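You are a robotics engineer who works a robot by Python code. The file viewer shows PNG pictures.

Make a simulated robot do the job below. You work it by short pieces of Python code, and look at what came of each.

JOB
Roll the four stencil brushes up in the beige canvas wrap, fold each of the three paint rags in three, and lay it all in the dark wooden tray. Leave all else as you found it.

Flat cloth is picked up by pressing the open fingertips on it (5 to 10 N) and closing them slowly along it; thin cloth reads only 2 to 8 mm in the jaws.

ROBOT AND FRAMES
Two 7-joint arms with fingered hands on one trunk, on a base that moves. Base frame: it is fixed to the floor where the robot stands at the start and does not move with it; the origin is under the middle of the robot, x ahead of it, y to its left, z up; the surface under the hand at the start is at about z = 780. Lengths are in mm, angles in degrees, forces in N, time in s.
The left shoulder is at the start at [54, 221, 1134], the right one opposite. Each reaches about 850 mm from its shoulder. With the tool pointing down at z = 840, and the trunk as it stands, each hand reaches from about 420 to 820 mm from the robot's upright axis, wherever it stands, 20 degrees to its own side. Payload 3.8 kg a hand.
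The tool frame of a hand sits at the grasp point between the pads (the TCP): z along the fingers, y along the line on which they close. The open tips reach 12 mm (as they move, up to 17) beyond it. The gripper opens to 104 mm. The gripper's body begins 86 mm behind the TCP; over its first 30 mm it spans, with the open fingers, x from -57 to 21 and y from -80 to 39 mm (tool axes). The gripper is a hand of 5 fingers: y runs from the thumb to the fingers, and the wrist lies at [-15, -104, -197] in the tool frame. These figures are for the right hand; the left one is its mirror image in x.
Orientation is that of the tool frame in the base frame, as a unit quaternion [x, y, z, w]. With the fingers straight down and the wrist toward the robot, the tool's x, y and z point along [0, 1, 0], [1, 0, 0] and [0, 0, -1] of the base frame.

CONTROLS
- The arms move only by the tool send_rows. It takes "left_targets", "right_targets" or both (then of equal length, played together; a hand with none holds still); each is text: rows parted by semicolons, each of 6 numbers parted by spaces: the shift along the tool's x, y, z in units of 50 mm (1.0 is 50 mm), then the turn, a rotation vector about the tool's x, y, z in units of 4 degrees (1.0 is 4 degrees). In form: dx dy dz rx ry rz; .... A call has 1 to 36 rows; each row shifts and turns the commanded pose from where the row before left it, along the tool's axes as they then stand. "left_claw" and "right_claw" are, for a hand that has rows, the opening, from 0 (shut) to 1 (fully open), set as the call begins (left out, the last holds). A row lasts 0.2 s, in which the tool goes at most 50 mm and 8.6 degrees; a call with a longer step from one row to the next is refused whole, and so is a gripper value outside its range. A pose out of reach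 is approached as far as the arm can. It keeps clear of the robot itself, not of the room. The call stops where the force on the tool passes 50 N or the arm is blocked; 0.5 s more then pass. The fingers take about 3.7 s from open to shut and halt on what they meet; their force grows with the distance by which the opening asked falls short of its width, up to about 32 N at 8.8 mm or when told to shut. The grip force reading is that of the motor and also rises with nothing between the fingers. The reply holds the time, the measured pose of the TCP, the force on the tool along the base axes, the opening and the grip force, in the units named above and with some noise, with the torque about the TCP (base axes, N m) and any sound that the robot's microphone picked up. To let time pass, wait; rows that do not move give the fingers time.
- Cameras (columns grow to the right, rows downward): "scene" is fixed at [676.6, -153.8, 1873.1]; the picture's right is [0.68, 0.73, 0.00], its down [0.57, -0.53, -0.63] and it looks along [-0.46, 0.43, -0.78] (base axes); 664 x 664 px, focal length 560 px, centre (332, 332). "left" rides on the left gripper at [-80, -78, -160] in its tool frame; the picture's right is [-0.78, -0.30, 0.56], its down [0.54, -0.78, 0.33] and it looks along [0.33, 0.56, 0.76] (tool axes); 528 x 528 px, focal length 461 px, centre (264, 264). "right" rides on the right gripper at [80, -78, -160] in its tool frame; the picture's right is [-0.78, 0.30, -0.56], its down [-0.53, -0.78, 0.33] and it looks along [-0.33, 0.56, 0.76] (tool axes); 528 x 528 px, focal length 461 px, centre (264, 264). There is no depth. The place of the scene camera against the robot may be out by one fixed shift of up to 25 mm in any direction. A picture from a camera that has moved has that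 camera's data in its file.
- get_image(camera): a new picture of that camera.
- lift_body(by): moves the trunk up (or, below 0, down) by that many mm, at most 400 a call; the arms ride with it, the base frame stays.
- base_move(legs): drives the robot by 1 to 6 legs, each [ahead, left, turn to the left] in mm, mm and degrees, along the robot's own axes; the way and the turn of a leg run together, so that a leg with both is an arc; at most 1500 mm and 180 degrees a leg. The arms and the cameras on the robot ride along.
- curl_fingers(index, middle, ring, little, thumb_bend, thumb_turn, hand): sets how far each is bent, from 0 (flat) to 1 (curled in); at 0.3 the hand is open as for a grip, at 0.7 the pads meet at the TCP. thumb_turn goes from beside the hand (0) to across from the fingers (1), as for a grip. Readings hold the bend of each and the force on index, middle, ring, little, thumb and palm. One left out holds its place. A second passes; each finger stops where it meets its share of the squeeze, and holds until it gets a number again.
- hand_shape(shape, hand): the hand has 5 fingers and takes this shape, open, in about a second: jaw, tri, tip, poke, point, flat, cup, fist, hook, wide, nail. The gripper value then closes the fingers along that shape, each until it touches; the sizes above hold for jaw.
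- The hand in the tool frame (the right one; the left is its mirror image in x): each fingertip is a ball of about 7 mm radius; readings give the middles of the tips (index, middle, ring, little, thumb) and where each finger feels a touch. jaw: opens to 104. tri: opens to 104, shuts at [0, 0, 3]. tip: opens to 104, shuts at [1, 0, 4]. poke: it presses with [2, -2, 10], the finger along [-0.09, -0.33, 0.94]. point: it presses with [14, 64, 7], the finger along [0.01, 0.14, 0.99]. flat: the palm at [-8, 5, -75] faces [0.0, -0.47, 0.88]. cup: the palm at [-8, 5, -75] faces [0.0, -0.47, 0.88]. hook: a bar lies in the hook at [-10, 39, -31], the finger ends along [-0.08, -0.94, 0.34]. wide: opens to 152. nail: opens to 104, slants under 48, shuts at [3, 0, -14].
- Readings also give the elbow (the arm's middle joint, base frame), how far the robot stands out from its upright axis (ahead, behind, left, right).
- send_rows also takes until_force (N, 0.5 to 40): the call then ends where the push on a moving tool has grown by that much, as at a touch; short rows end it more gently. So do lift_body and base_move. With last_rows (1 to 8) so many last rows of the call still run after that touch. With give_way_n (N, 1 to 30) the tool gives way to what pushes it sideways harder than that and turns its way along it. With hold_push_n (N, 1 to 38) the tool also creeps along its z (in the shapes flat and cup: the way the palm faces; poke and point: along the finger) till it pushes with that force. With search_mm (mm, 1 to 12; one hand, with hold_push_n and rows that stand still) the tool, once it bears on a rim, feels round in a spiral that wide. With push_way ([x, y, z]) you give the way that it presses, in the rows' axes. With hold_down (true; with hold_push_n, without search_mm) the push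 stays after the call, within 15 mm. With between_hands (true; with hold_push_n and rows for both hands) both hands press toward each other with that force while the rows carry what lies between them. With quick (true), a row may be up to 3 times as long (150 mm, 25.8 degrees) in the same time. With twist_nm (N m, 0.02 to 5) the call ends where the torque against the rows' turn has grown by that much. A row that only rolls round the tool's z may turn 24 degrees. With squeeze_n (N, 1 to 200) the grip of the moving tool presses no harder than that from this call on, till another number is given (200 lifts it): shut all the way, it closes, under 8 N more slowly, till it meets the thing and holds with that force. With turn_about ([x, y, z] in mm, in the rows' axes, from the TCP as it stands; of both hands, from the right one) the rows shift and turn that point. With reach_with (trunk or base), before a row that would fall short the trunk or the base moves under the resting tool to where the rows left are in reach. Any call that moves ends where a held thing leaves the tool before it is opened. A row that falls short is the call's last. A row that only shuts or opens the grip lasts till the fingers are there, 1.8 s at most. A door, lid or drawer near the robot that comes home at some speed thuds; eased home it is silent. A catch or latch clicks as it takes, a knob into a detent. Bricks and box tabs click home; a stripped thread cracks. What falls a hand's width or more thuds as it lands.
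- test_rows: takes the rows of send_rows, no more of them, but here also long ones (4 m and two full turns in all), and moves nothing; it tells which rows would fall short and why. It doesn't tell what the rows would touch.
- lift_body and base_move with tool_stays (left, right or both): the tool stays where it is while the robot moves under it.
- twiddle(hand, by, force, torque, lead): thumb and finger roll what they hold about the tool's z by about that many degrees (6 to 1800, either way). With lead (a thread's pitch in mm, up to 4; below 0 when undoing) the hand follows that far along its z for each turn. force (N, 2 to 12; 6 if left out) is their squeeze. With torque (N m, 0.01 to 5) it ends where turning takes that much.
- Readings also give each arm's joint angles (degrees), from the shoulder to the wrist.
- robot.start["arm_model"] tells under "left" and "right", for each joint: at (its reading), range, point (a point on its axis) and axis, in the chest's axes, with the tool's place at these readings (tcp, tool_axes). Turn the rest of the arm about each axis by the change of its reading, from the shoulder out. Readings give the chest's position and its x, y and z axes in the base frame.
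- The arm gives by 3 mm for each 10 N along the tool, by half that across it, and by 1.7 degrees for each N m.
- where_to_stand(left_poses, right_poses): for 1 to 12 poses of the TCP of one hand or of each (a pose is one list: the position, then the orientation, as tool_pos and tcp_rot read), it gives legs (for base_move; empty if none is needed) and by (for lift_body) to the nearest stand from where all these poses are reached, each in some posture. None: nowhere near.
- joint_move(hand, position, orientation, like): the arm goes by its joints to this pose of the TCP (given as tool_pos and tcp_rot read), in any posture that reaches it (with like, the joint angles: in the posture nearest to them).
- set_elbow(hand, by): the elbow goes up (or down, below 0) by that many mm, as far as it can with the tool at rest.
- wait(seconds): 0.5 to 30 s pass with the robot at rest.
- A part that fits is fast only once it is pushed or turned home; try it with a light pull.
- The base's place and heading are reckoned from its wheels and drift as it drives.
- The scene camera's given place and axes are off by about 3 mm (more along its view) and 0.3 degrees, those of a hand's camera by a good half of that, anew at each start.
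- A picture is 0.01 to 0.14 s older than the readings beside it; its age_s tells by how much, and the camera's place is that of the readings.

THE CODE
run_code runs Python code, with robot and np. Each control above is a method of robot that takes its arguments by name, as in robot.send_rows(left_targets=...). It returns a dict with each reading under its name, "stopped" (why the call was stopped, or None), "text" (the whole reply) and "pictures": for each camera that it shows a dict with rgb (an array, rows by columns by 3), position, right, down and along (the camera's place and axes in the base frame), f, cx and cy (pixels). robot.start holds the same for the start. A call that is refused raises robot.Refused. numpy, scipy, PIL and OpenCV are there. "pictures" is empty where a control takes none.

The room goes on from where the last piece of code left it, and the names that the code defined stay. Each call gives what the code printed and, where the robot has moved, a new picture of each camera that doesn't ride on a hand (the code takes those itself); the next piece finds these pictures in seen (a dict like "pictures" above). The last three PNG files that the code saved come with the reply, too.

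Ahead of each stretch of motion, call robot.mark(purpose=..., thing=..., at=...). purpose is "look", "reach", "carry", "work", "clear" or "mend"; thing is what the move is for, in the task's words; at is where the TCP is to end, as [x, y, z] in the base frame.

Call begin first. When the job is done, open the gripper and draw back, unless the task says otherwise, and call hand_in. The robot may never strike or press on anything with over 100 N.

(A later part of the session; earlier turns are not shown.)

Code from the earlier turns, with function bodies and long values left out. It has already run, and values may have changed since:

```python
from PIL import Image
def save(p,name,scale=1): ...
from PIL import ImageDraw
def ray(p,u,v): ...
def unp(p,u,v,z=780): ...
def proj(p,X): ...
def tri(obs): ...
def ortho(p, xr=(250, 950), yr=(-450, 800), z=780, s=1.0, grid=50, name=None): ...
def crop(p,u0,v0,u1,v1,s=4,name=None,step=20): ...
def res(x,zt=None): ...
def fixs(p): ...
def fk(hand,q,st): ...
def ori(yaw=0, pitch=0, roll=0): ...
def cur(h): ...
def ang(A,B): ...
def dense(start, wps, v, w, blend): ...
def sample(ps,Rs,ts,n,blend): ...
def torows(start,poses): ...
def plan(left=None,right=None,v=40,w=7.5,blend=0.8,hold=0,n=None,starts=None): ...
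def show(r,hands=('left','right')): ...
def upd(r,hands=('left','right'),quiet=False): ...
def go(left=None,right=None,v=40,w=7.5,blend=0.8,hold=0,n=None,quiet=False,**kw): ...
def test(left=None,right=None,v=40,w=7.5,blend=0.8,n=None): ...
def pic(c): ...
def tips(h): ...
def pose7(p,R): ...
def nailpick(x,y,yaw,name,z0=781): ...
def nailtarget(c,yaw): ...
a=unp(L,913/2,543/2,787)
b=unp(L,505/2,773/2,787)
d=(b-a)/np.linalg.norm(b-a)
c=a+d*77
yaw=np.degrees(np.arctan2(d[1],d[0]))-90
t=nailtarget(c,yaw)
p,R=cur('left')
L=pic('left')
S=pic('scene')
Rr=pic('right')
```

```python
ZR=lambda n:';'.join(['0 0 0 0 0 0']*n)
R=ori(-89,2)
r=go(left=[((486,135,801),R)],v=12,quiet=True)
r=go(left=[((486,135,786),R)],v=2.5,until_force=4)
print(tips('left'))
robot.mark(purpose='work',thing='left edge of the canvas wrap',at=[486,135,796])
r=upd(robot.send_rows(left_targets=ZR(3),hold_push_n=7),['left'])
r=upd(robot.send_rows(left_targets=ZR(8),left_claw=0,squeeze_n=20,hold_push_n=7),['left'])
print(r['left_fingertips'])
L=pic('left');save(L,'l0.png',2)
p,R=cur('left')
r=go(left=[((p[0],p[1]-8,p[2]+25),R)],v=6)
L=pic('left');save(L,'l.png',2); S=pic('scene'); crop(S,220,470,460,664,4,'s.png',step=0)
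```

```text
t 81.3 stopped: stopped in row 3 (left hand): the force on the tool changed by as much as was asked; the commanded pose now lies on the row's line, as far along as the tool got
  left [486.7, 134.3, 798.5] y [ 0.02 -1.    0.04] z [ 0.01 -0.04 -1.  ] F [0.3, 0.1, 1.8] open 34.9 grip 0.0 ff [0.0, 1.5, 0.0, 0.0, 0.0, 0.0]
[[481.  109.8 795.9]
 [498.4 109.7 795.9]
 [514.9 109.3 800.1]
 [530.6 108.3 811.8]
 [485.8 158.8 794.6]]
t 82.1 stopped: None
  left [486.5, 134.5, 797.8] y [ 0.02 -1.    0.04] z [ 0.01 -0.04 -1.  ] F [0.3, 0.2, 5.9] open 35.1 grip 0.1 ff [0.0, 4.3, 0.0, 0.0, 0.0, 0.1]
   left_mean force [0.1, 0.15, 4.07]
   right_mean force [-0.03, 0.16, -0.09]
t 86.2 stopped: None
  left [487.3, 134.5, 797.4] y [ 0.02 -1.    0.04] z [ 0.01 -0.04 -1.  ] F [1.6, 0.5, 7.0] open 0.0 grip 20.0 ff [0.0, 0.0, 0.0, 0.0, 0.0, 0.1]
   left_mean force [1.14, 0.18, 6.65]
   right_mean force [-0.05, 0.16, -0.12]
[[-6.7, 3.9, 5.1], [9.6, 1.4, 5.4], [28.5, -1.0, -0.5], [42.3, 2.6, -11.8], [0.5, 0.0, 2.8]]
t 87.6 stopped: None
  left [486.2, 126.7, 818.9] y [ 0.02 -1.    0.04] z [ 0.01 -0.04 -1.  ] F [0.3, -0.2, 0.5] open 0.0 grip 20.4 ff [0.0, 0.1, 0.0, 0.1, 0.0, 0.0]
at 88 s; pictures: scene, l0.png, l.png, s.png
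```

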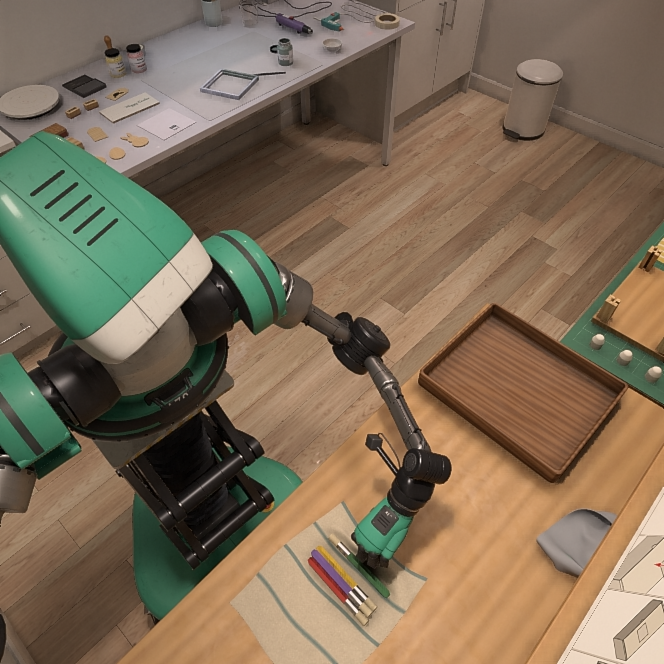

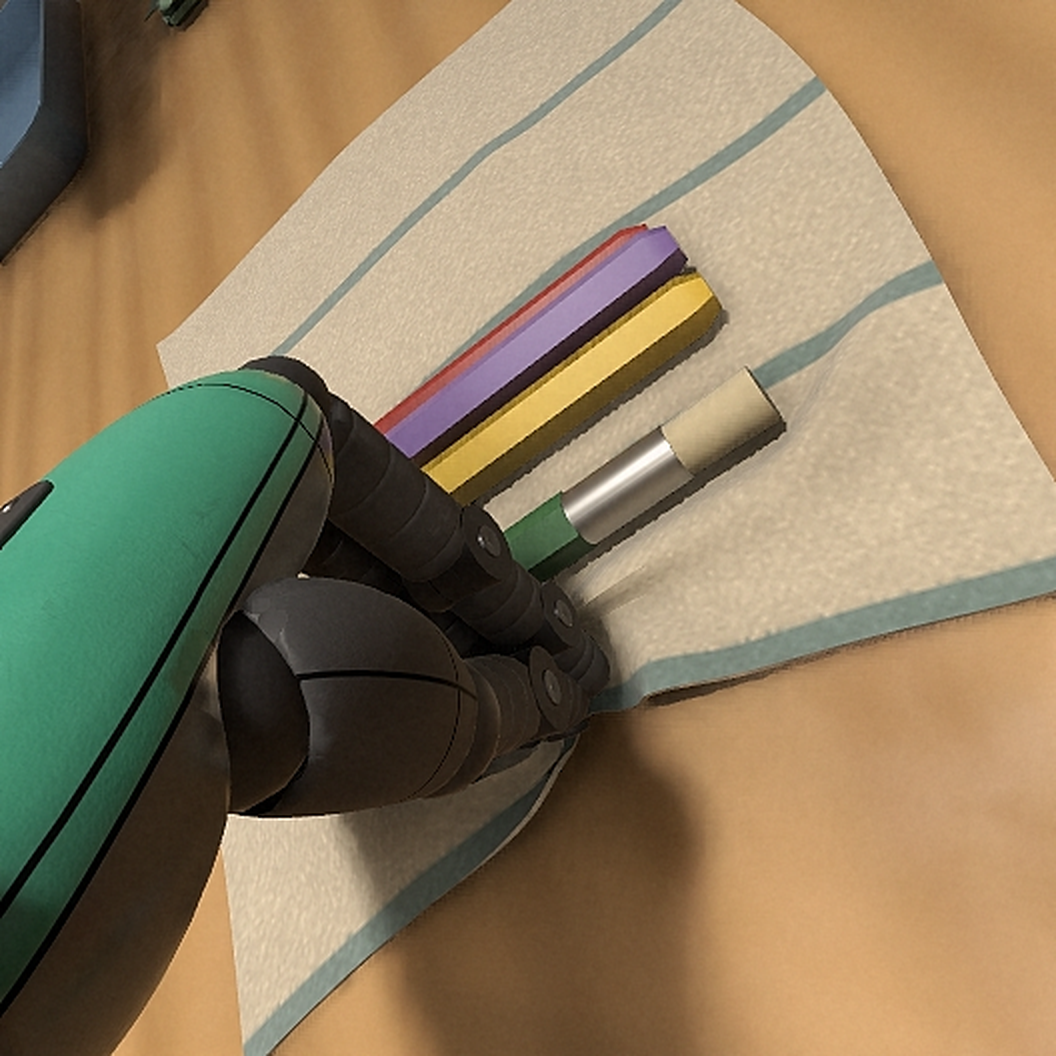

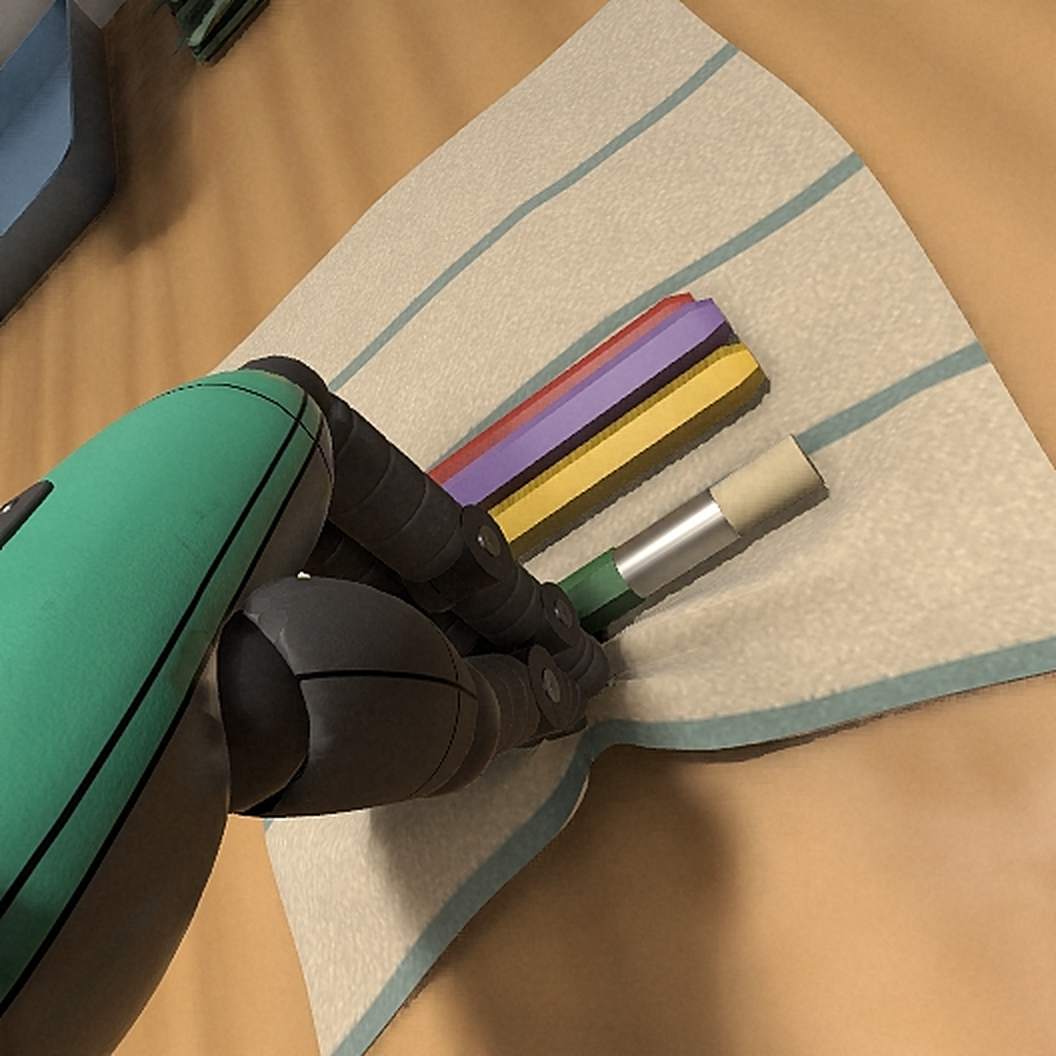

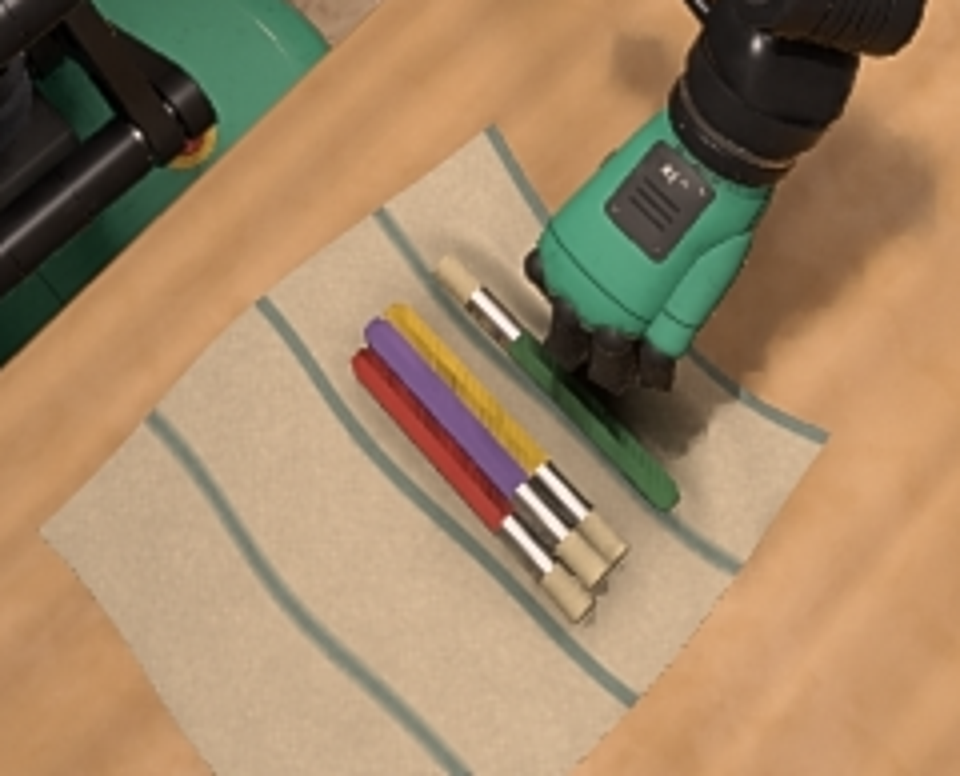

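```python
L=pic('left');Rr=pic('right')
crop(L,200,240,440,480,5,'l.png',step=0); crop(Rr,0,0,280,200,4,'r.png',step=0)
print(tips('left')); print(proj(L,tips('left')))
print(unp(L,300,372,783))
```

```text
[[479.6 122.5 813.9]
 [495.9 125.3 813.6]
 [514.7 128.2 819.6]
 [528.4 125.2 831.1]
 [486.7 126.6 816.1]]
[[290.42138465 335.96839168]
 [262.6648146  359.3284143 ]
 [222.82777582 381.95620444]
 [180.51314949 384.81110043]
 [277.04703265 351.02381908]]
[495.38234961 125.39150042 783.        ]
at 88 s; pictures: l.png, r.png
```

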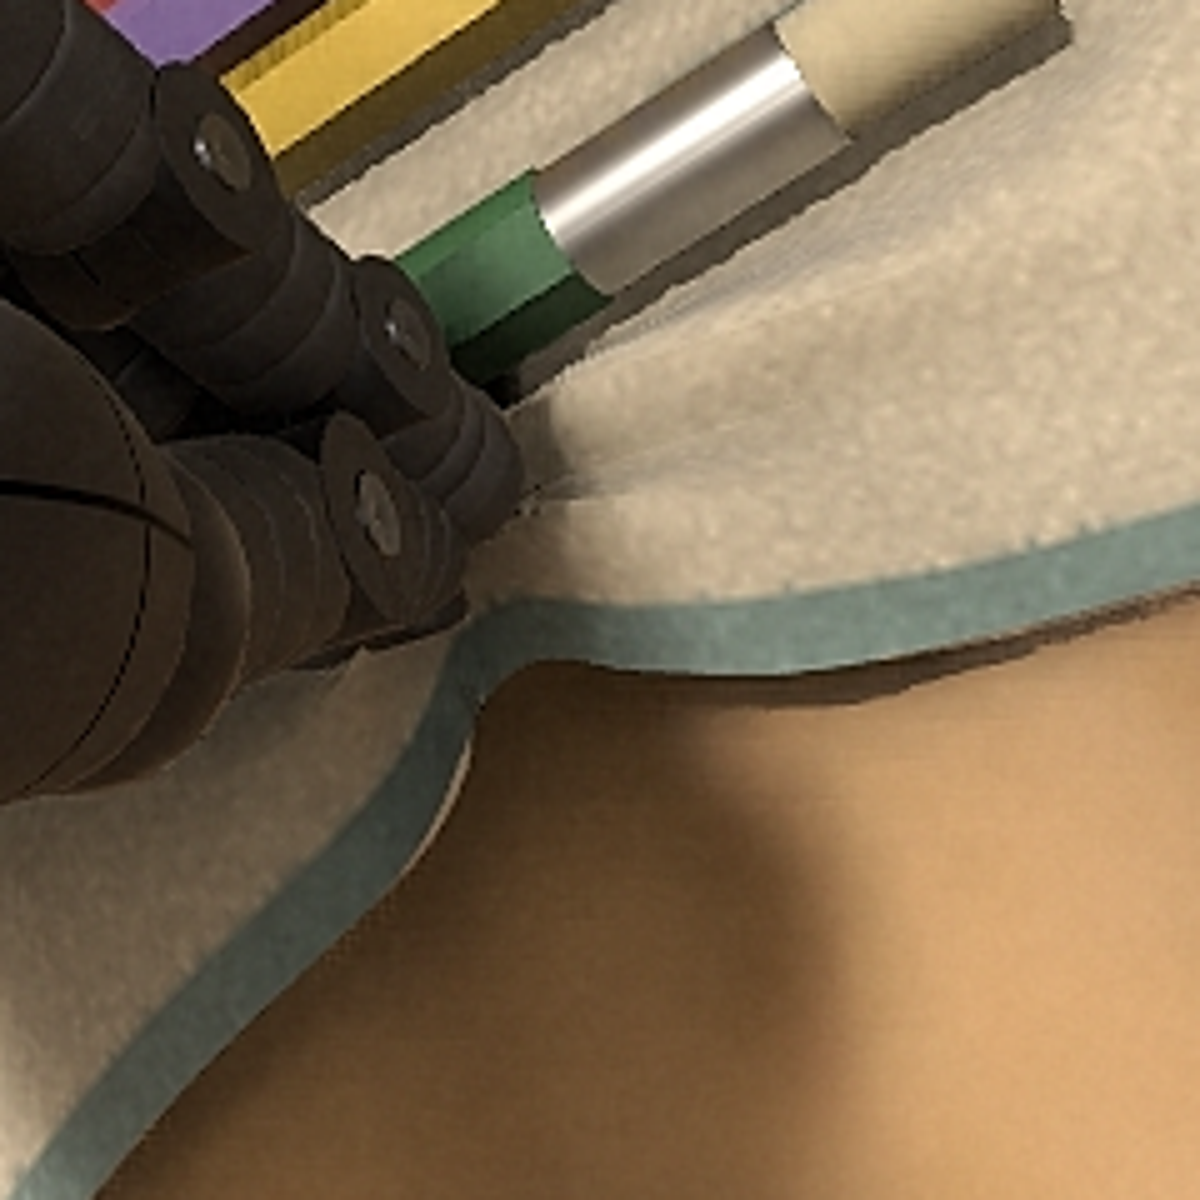

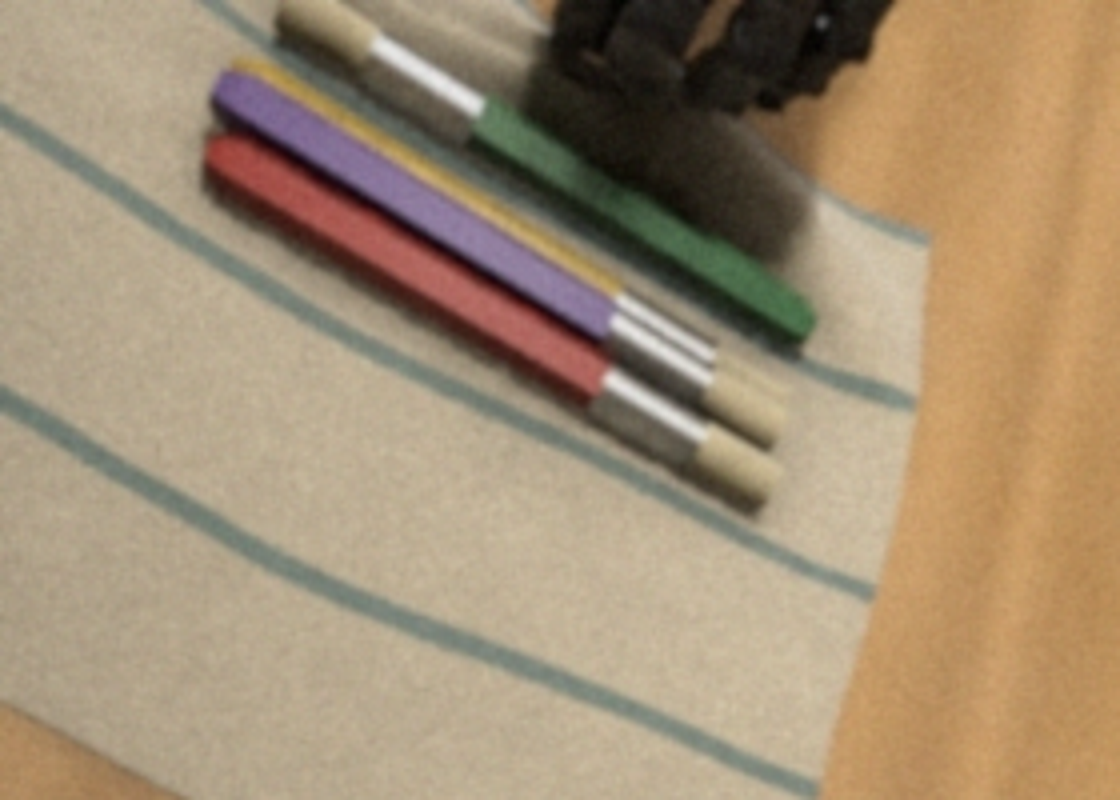

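```python
robot.mark(purpose='work',thing='canvas wrap: fold the edge over the brushes',at=[486,35,832])
r=go(left=[((486,105,838),ori(-89,0)),((486,75,843),ori(-89,-4)),((486,35,832),ori(-89,-10))],v=8)
def views(sc=(220,470,460,664),rc=(0,0,300,260)):
    global L,Rr,S
    L=pic('left');Rr=pic('right');S=pic('scene')
    save(L,'l.png',1.7); crop(Rr,*rc,3,'r.png',step=0); crop(S,*sc,4,'s.png',step=0)
views()
```

```text
t 90.7 stopped: None
  left [487.1, 34.7, 832.0] y [ 0.02 -0.98 -0.18] z [-0.    0.18 -0.98] F [0.3, 0.0, 0.2] open 0.0 grip 20.1 ff [0.0, 0.0, 0.0, 0.0, 0.0, 0.1]
at 91 s; pictures: scene, l.png, r.png, s.png
```

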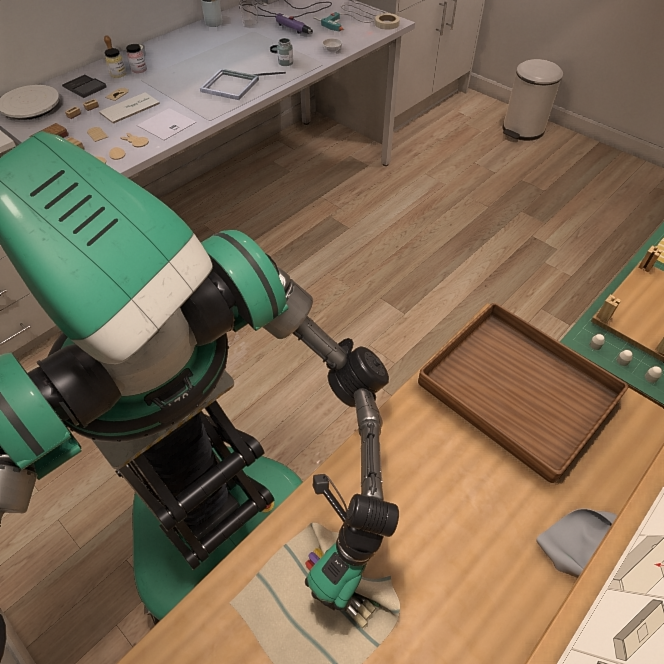

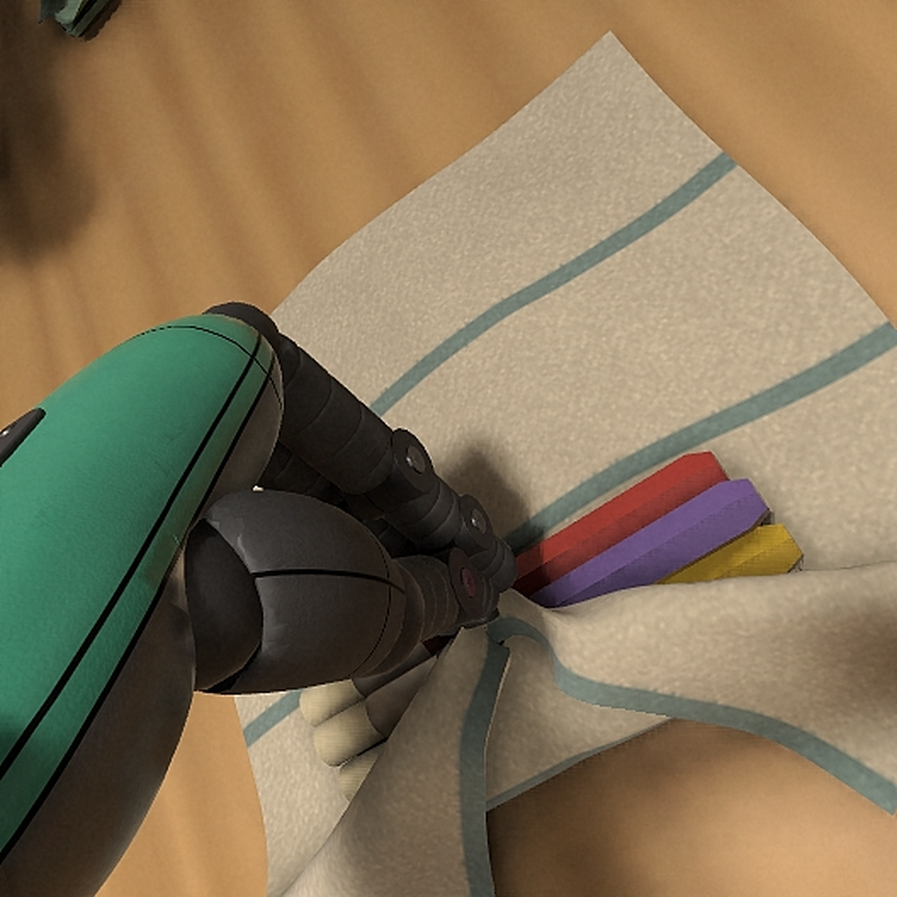

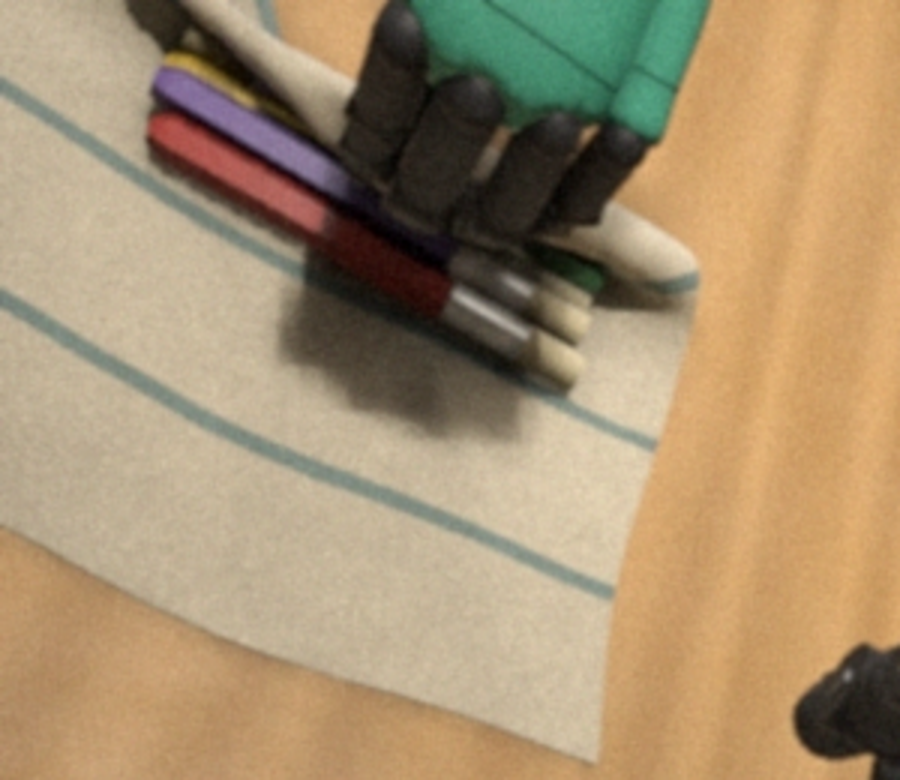

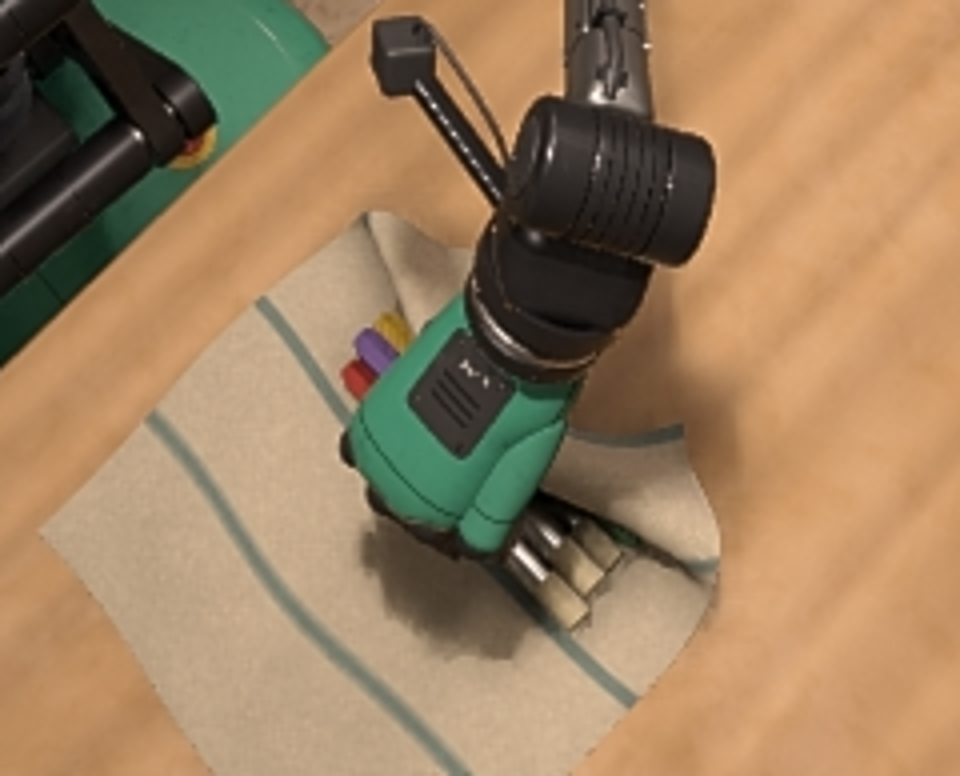

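```python
robot.mark(purpose='mend',thing='canvas wrap: lay the edge back',at=[486,146,800])
r=go(left=[((486,75,840),ori(-89,-4)),((486,115,828),ori(-89,0)),((486,146,802),ori(-89,0))],v=12)
L0=pic('left');save(L0,'l0.png',1.5)
robot.mark(purpose='clear',thing='canvas wrap',at=[540,170,850])
p,R=cur('left')
r=go(left=[((p[0],p[1],p[2]+3),R)],n=3,hold=2,left_claw=0.33)
r=go(left=[((p[0],p[1]+5,835),R,12),((580,175,850),ori(-89))],v=25)
L=pic('left');S=pic('scene')
save(L,'l.png',1.5); ortho(S,xr=(300,700),yr=(-200,300),z=783,s=2,name='o.png')
```

```text
t 93.4 stopped: None
  left [484.5, 146.1, 802.1] y [ 0.02 -1.    0.  ] z [-0. -0. -1.] F [0.4, -0.5, 0.4] open 0.0 grip 20.2 ff [0.0, 0.0, 0.0, 0.1, 0.0, 0.1]
t 94.6 stopped: None
  left [485.1, 146.3, 805.0] y [ 0.02 -1.    0.  ] z [-0. -0. -1.] F [0.2, -0.1, 0.3] open 34.6 grip 0.1 ff [0.0, 0.0, 0.0, 0.0, 0.0, 0.1]
   left_mean force [0.31, -0.1, 0.32]
   right_mean force [-0.02, 0.09, -0.19]
t 96.5 stopped: None
  left [580.0, 174.1, 850.4] y [ 0.02 -1.   -0.  ] z [-0. -0. -1.] F [0.2, 0.1, 0.8] open 34.8 grip 0.0 ff [0.0, 0.1, 0.0, 0.0, 0.1, 0.0]
at 97 s; pictures: scene, l0.png, l.png, o.png
```

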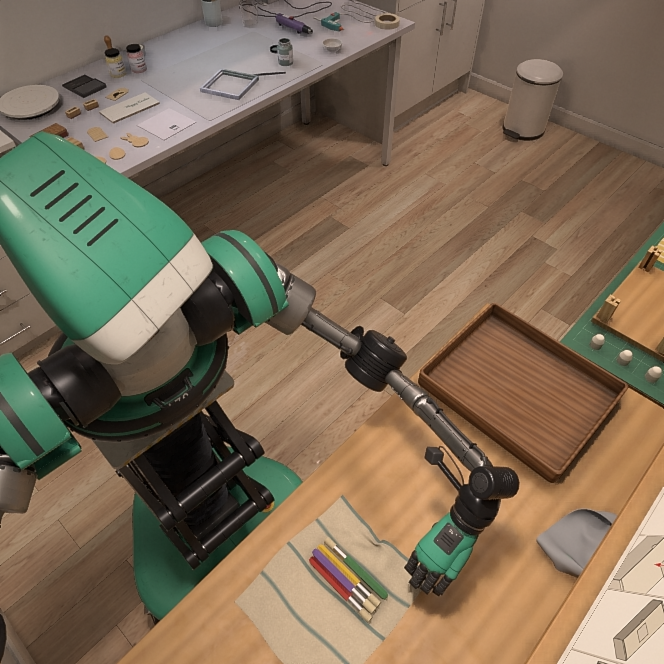

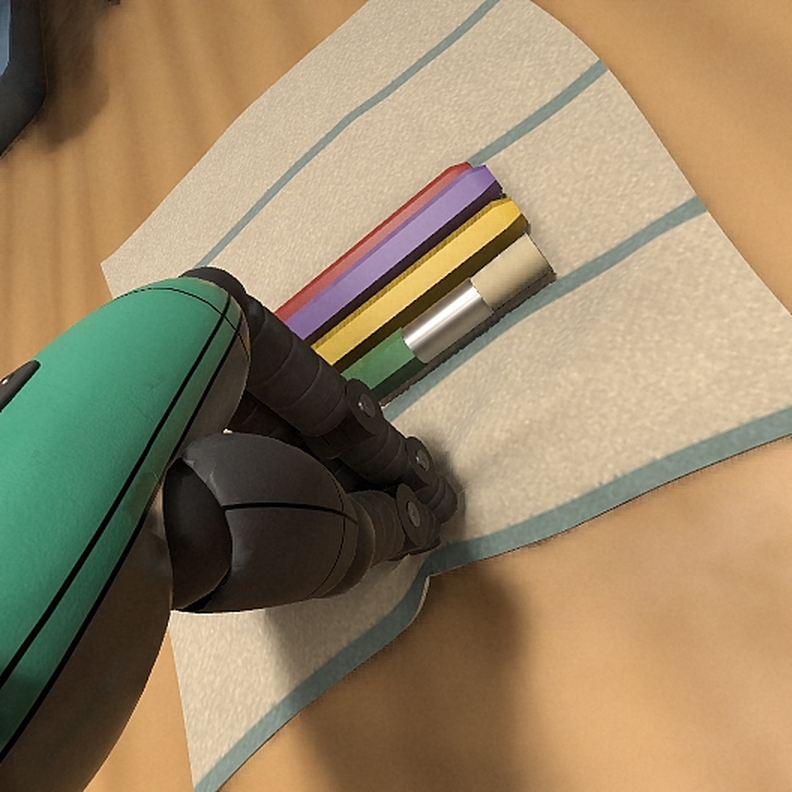

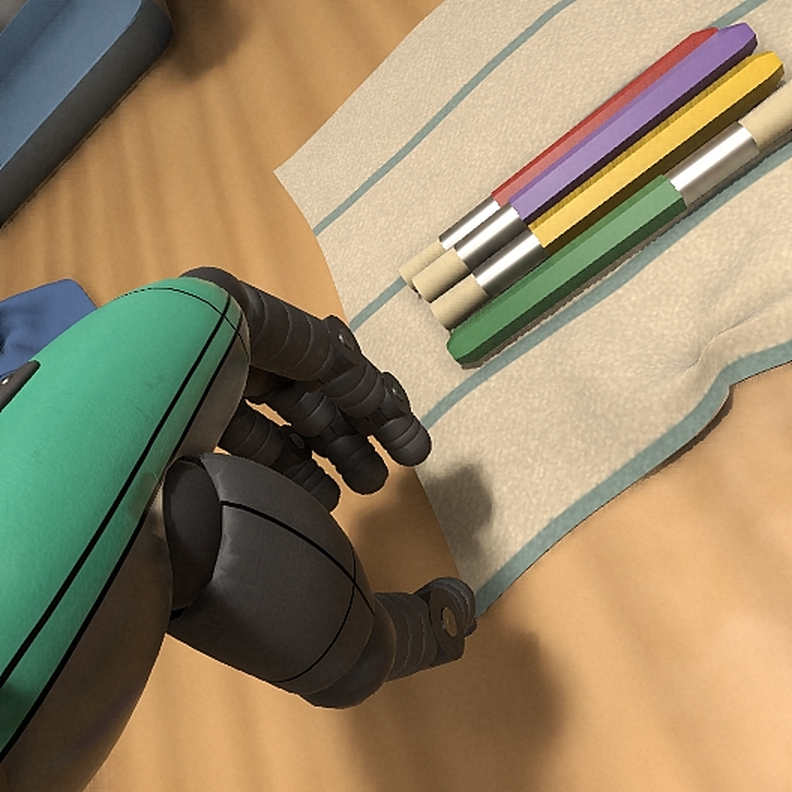

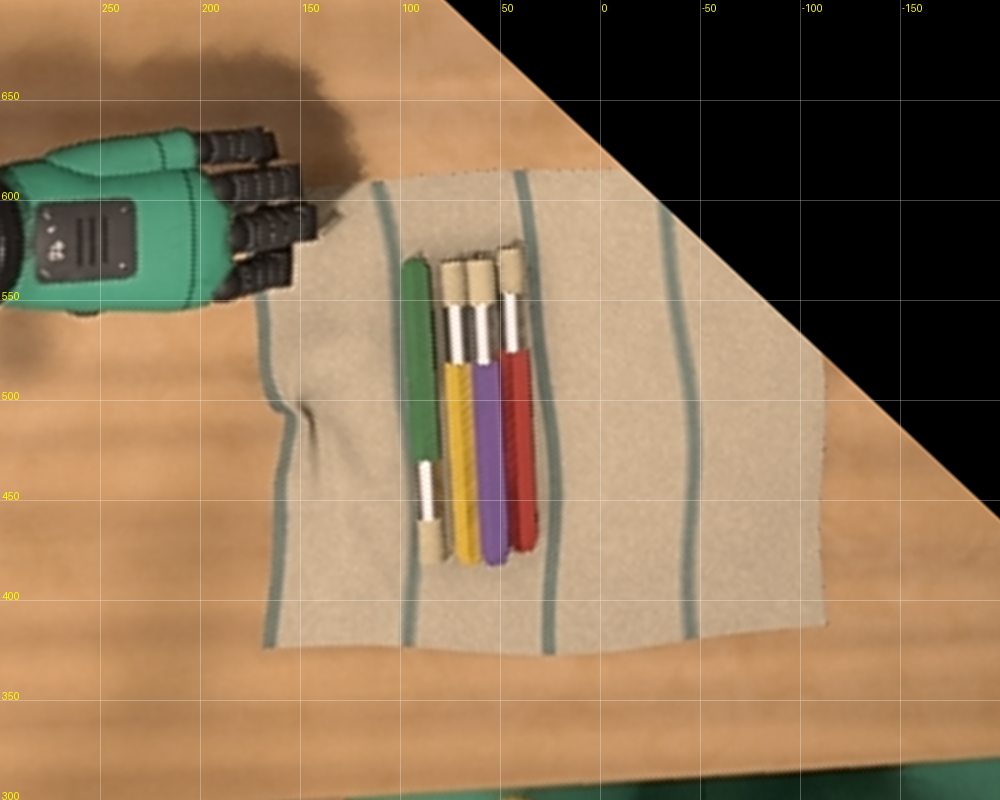

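```python
print(unp(L,478/1.5,616/1.5,783).round(1))
RL=ori(-87,1); RR=ori(12,1)
r=test(left=[((594,170,820),RL),((594,170,797),RL),((594,100,850),RL),((596,-35,820),RL),((596,25,800),RL)],
       right=[((392,156,860),RR),((392,156,797),RR),((394,90,850),ori(12,15)),((400,-45,820),ori(12,25)),((398,15,800),ori(12,25))],v=60,w=15)
r=robot.test_rows(**plan(right=[((392,156,860),RR),((392,156,797),RR)],v=60,w=15)); print(r)
```

```text
[600.5 185.3 783. ]
every row is in reach
left fingertips at the last pose, as now bent (base frame): [[591.0, 1.0, 796.0], [608.0, 2.0, 797.0], [625.0, 2.0, 799.0], [639.0, 1.0, 813.0], [594.0, 50.0, 796.0]]
right fingertips at the last pose, as now bent (base frame): [[449.0, 32.0, 822.0], [454.0, 16.0, 822.0], [456.0, -1.0, 825.0], [449.0, -18.0, 842.0], [346.0, 4.0, 774.0]]
{'stopped': None, 'text': 'every row is in reach\nright fingertips at the last pose, as now bent (base frame): [[447.0, 174.0, 795.0], [452.0, 158.0, 794.0], [455.0, 141.0, 798.0], [456.0, 126.0, 817.0], [334.0, 144.0, 794.0]]', 'every row is in reach': '', 'right fingertips at the last pose, as now bent (base frame)': [[447.0, 174.0, 795.0], [452.0, 158.0, 794.0], [455.0, 141.0, 798.0], [456.0, 126.0, 817.0], [334.0, 144.0, 794.0]], 'pictures': {}}
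at 97 s; pictures: scene
```

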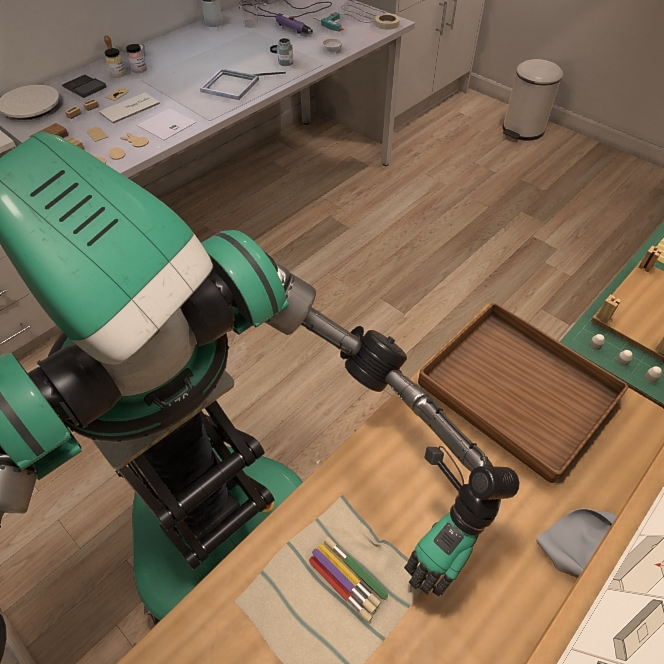

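```python
RL=ori(-86,1); RR=ori(5,1)
robot.mark(purpose='reach',thing='the two left corners of the canvas wrap',at=[589,162,797])
r=go(left=[((589,163,815),RL)],right=[((470,-20,930),ori(40)),((396,152,850),RR),((396,152,815),RR,15)],v=35,left_claw=0.27,right_claw=0.27)
print(tips('left')[[0,1,4]],tips('right')[[0,1,4]])
L=pic('left');Rr=pic('right')
def mark(p,pts,name,s=1.7):
    im=Image.fromarray(p['rgb']).resize((int(p['rgb'].shape[1]*s),)*2,Image.LANCZOS); d=ImageDraw.Draw(im)
    for X in pts:
        u,v=proj(p,X)*s; d.ellipse([u-4,v-4,u+4,v+4],outline=(255,0,0),width=2)
    im.save(name)
def foot(h,z=783): 
    t=tips(h)[[0,1,4]].copy(); t[:,2]=z; return t
mark(L,foot('left'),'l.png');mark(Rr,foot('right'),'r.png')
```

```text
t 100.5 stopped: None
  left [589.2, 163.3, 814.5] y [ 0.06 -1.    0.02] z [ 0.   -0.02 -1.  ] F [0.3, -0.2, 0.3] open 27.5 grip 0.1 ff [0.0, 0.0, 0.0, 0.0, 0.0, 0.0]
  right [395.8, 152.2, 815.1] y [1.   0.09 0.02] z [ 0.02 -0.   -1.  ] F [0.0, 0.2, -0.1] open 29.6 grip 0.1 ff [0.1, 0.0, 0.0, 0.0, 0.1, 0.0]
[[584.5 142.  811.5]
 [601.8 143.3 811. ]
 [587.6 184.6 811.1]] [[415.8 160.5 811.2]
 [417.8 143.2 811.4]
 [373.8 150.3 813. ]]
at 100 s; pictures: scene, l.png, r.png
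```

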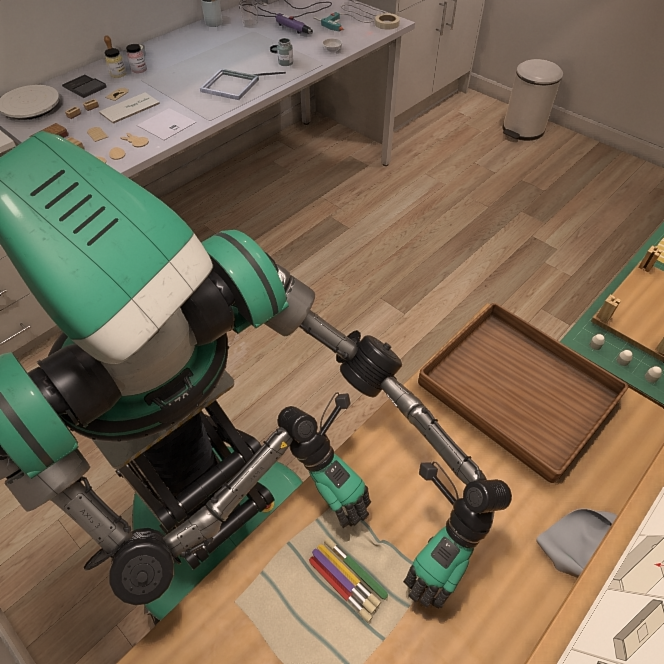

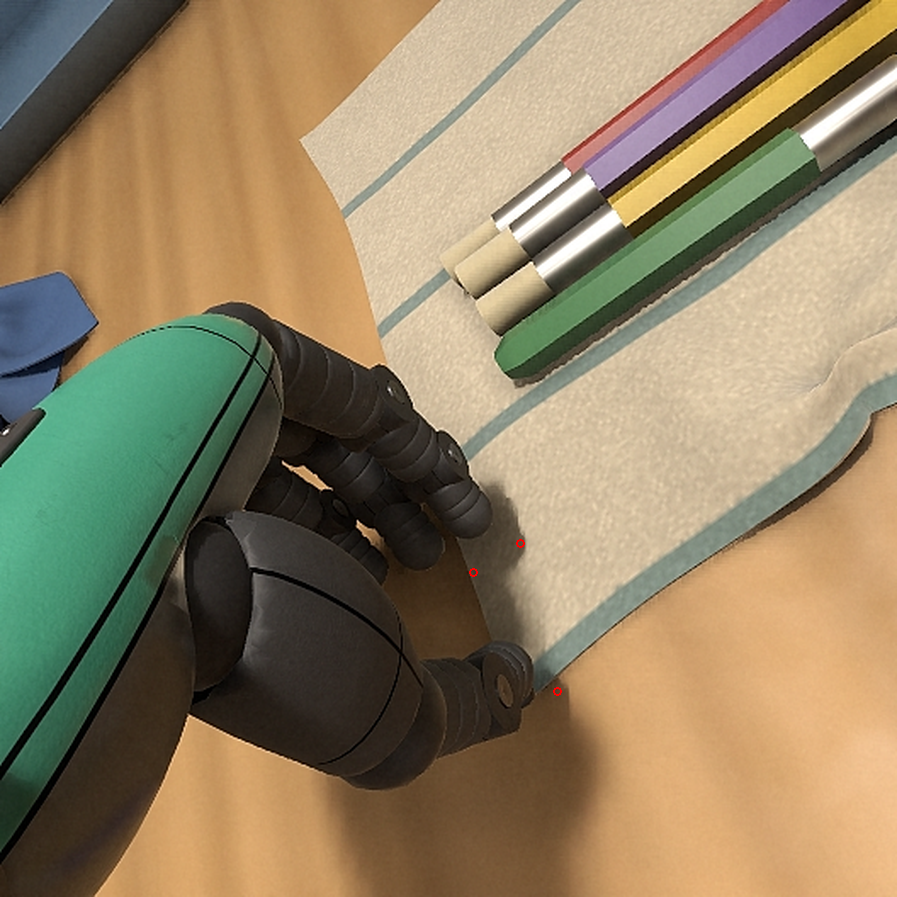

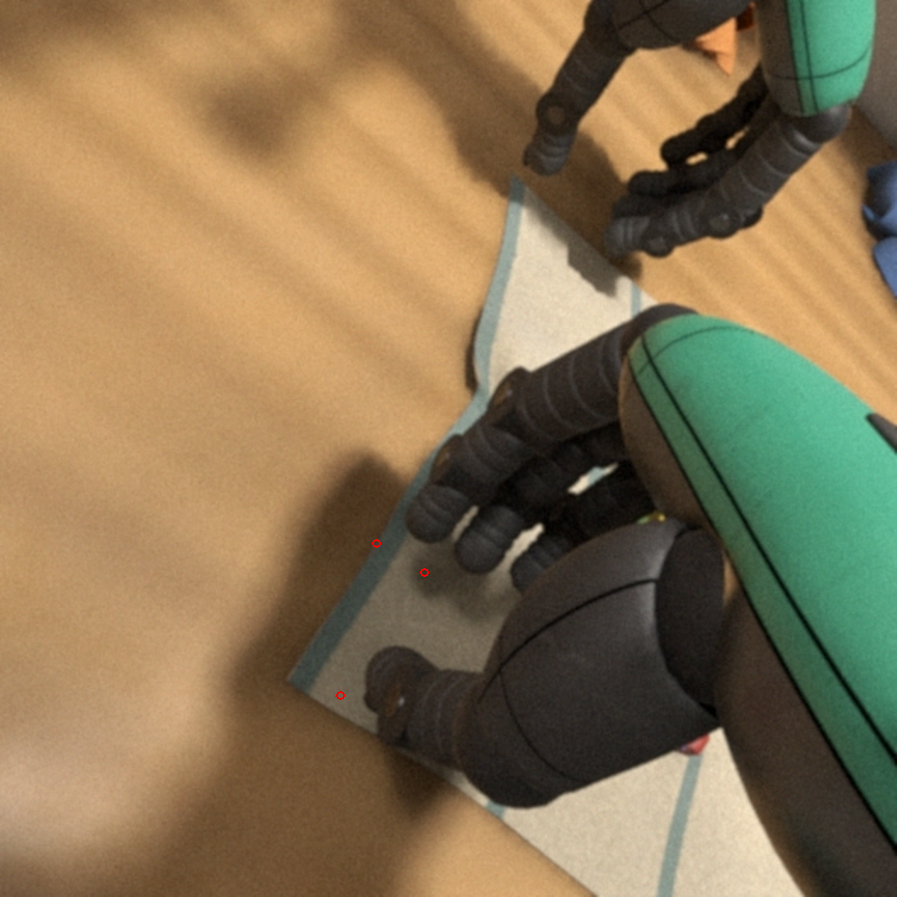

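```python
def pinch(hands,push=6,squeeze=20,n=6):
    k={h+'_targets':ZR(3) for h in hands}
    r=upd(robot.send_rows(**k,hold_push_n=push),hands)
    k={h+'_targets':ZR(n) for h in hands}; k.update({h+'_claw':0 for h in hands})
    r=upd(robot.send_rows(**k,squeeze_n=squeeze,hold_push_n=push),hands)
    return r
r=go(left=[((588,160,799),RL)],right=[((390,149,799),RR)],v=8)
robot.mark(purpose='work',thing='canvas wrap: pinch both corners',at=[588,160,797])
r=pinch(['left','right'])
robot.mark(purpose='work',thing='canvas wrap: fold the edge over the brushes',at=[597,25,801])
r=go(left=[((593,145,830),RL)],right=[((388,134,830),ori(5,6))],v=7)
views(rc=(60,60,400,460))
```

```text
t 101.4 stopped: None
  left [588.1, 159.5, 798.5] y [ 0.07 -1.    0.02] z [ 0.   -0.02 -1.  ] F [0.5, -0.2, 1.1] open 27.4 grip 0.0 ff [0.0, 0.0, 0.0, 0.0, 0.0, 0.0]
  right [390.3, 148.9, 799.4] y [1.   0.08 0.02] z [ 0.02  0.01 -1.  ] F [-0.1, 0.4, 0.0] open 29.6 grip 0.0 ff [0.1, 0.0, 0.1, 0.0, 0.0, 0.0]
t 102.4 stopped: None
  left [588.2, 159.3, 798.0] y [ 0.07 -1.    0.01] z [ 0.01 -0.01 -1.  ] F [0.0, 0.4, 6.4] open 27.7 grip 0.0 ff [0.0, 0.1, 0.1, 0.1, 0.2, 0.1]
  right [389.7, 148.8, 792.1] y [1.   0.08 0.02] z [ 0.02  0.   -1.  ] F [0.0, 0.2, 0.1] open 29.6 grip 0.0 ff [0.0, 0.1, 0.0, 0.0, 0.0, 0.0]
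   left_mean force [0.31, 0.36, 4.35]
   right_mean force [0.02, 0.33, -0.08]
t 105.4 stopped: None
  left [587.6, 159.0, 797.3] y [ 0.07 -1.    0.02] z [ 0.   -0.02 -1.  ] F [-1.1, -0.2, 5.6] open 0.0 grip 20.0 ff [3.3, 0.0, 0.0, 0.0, 0.0, 0.1]
  right [389.4, 149.8, 791.9] y [1.   0.08 0.02] z [ 0.02  0.01 -1.  ] F [-1.2, 0.7, 6.0] open 0.0 grip 20.3 ff [0.0, 0.1, 0.1, 0.0, 3.9, 0.0]
   left_mean force [0.22, -0.32, 4.88]
   right_mean force [-1.22, 0.53, 5.21]
t 107.0 stopped: None
  left [593.6, 145.4, 826.3] y [ 0.07 -1.    0.02] z [ 0.   -0.02 -1.  ] F [-0.9, -0.4, 0.0] open 0.0 grip 19.6 ff [0.0, 0.0, 0.0, 0.1, 0.0, 0.0]
  right [389.6, 133.2, 826.8] y [0.99 0.08 0.1 ] z [ 0.1  0.  -1. ] F [1.3, 0.3, -0.2] open 0.0 grip 20.1 ff [0.0, 0.0, 0.0, 0.0, 0.1, 0.0]
at 107 s; pictures: scene, l.png, r.png, s.png
```

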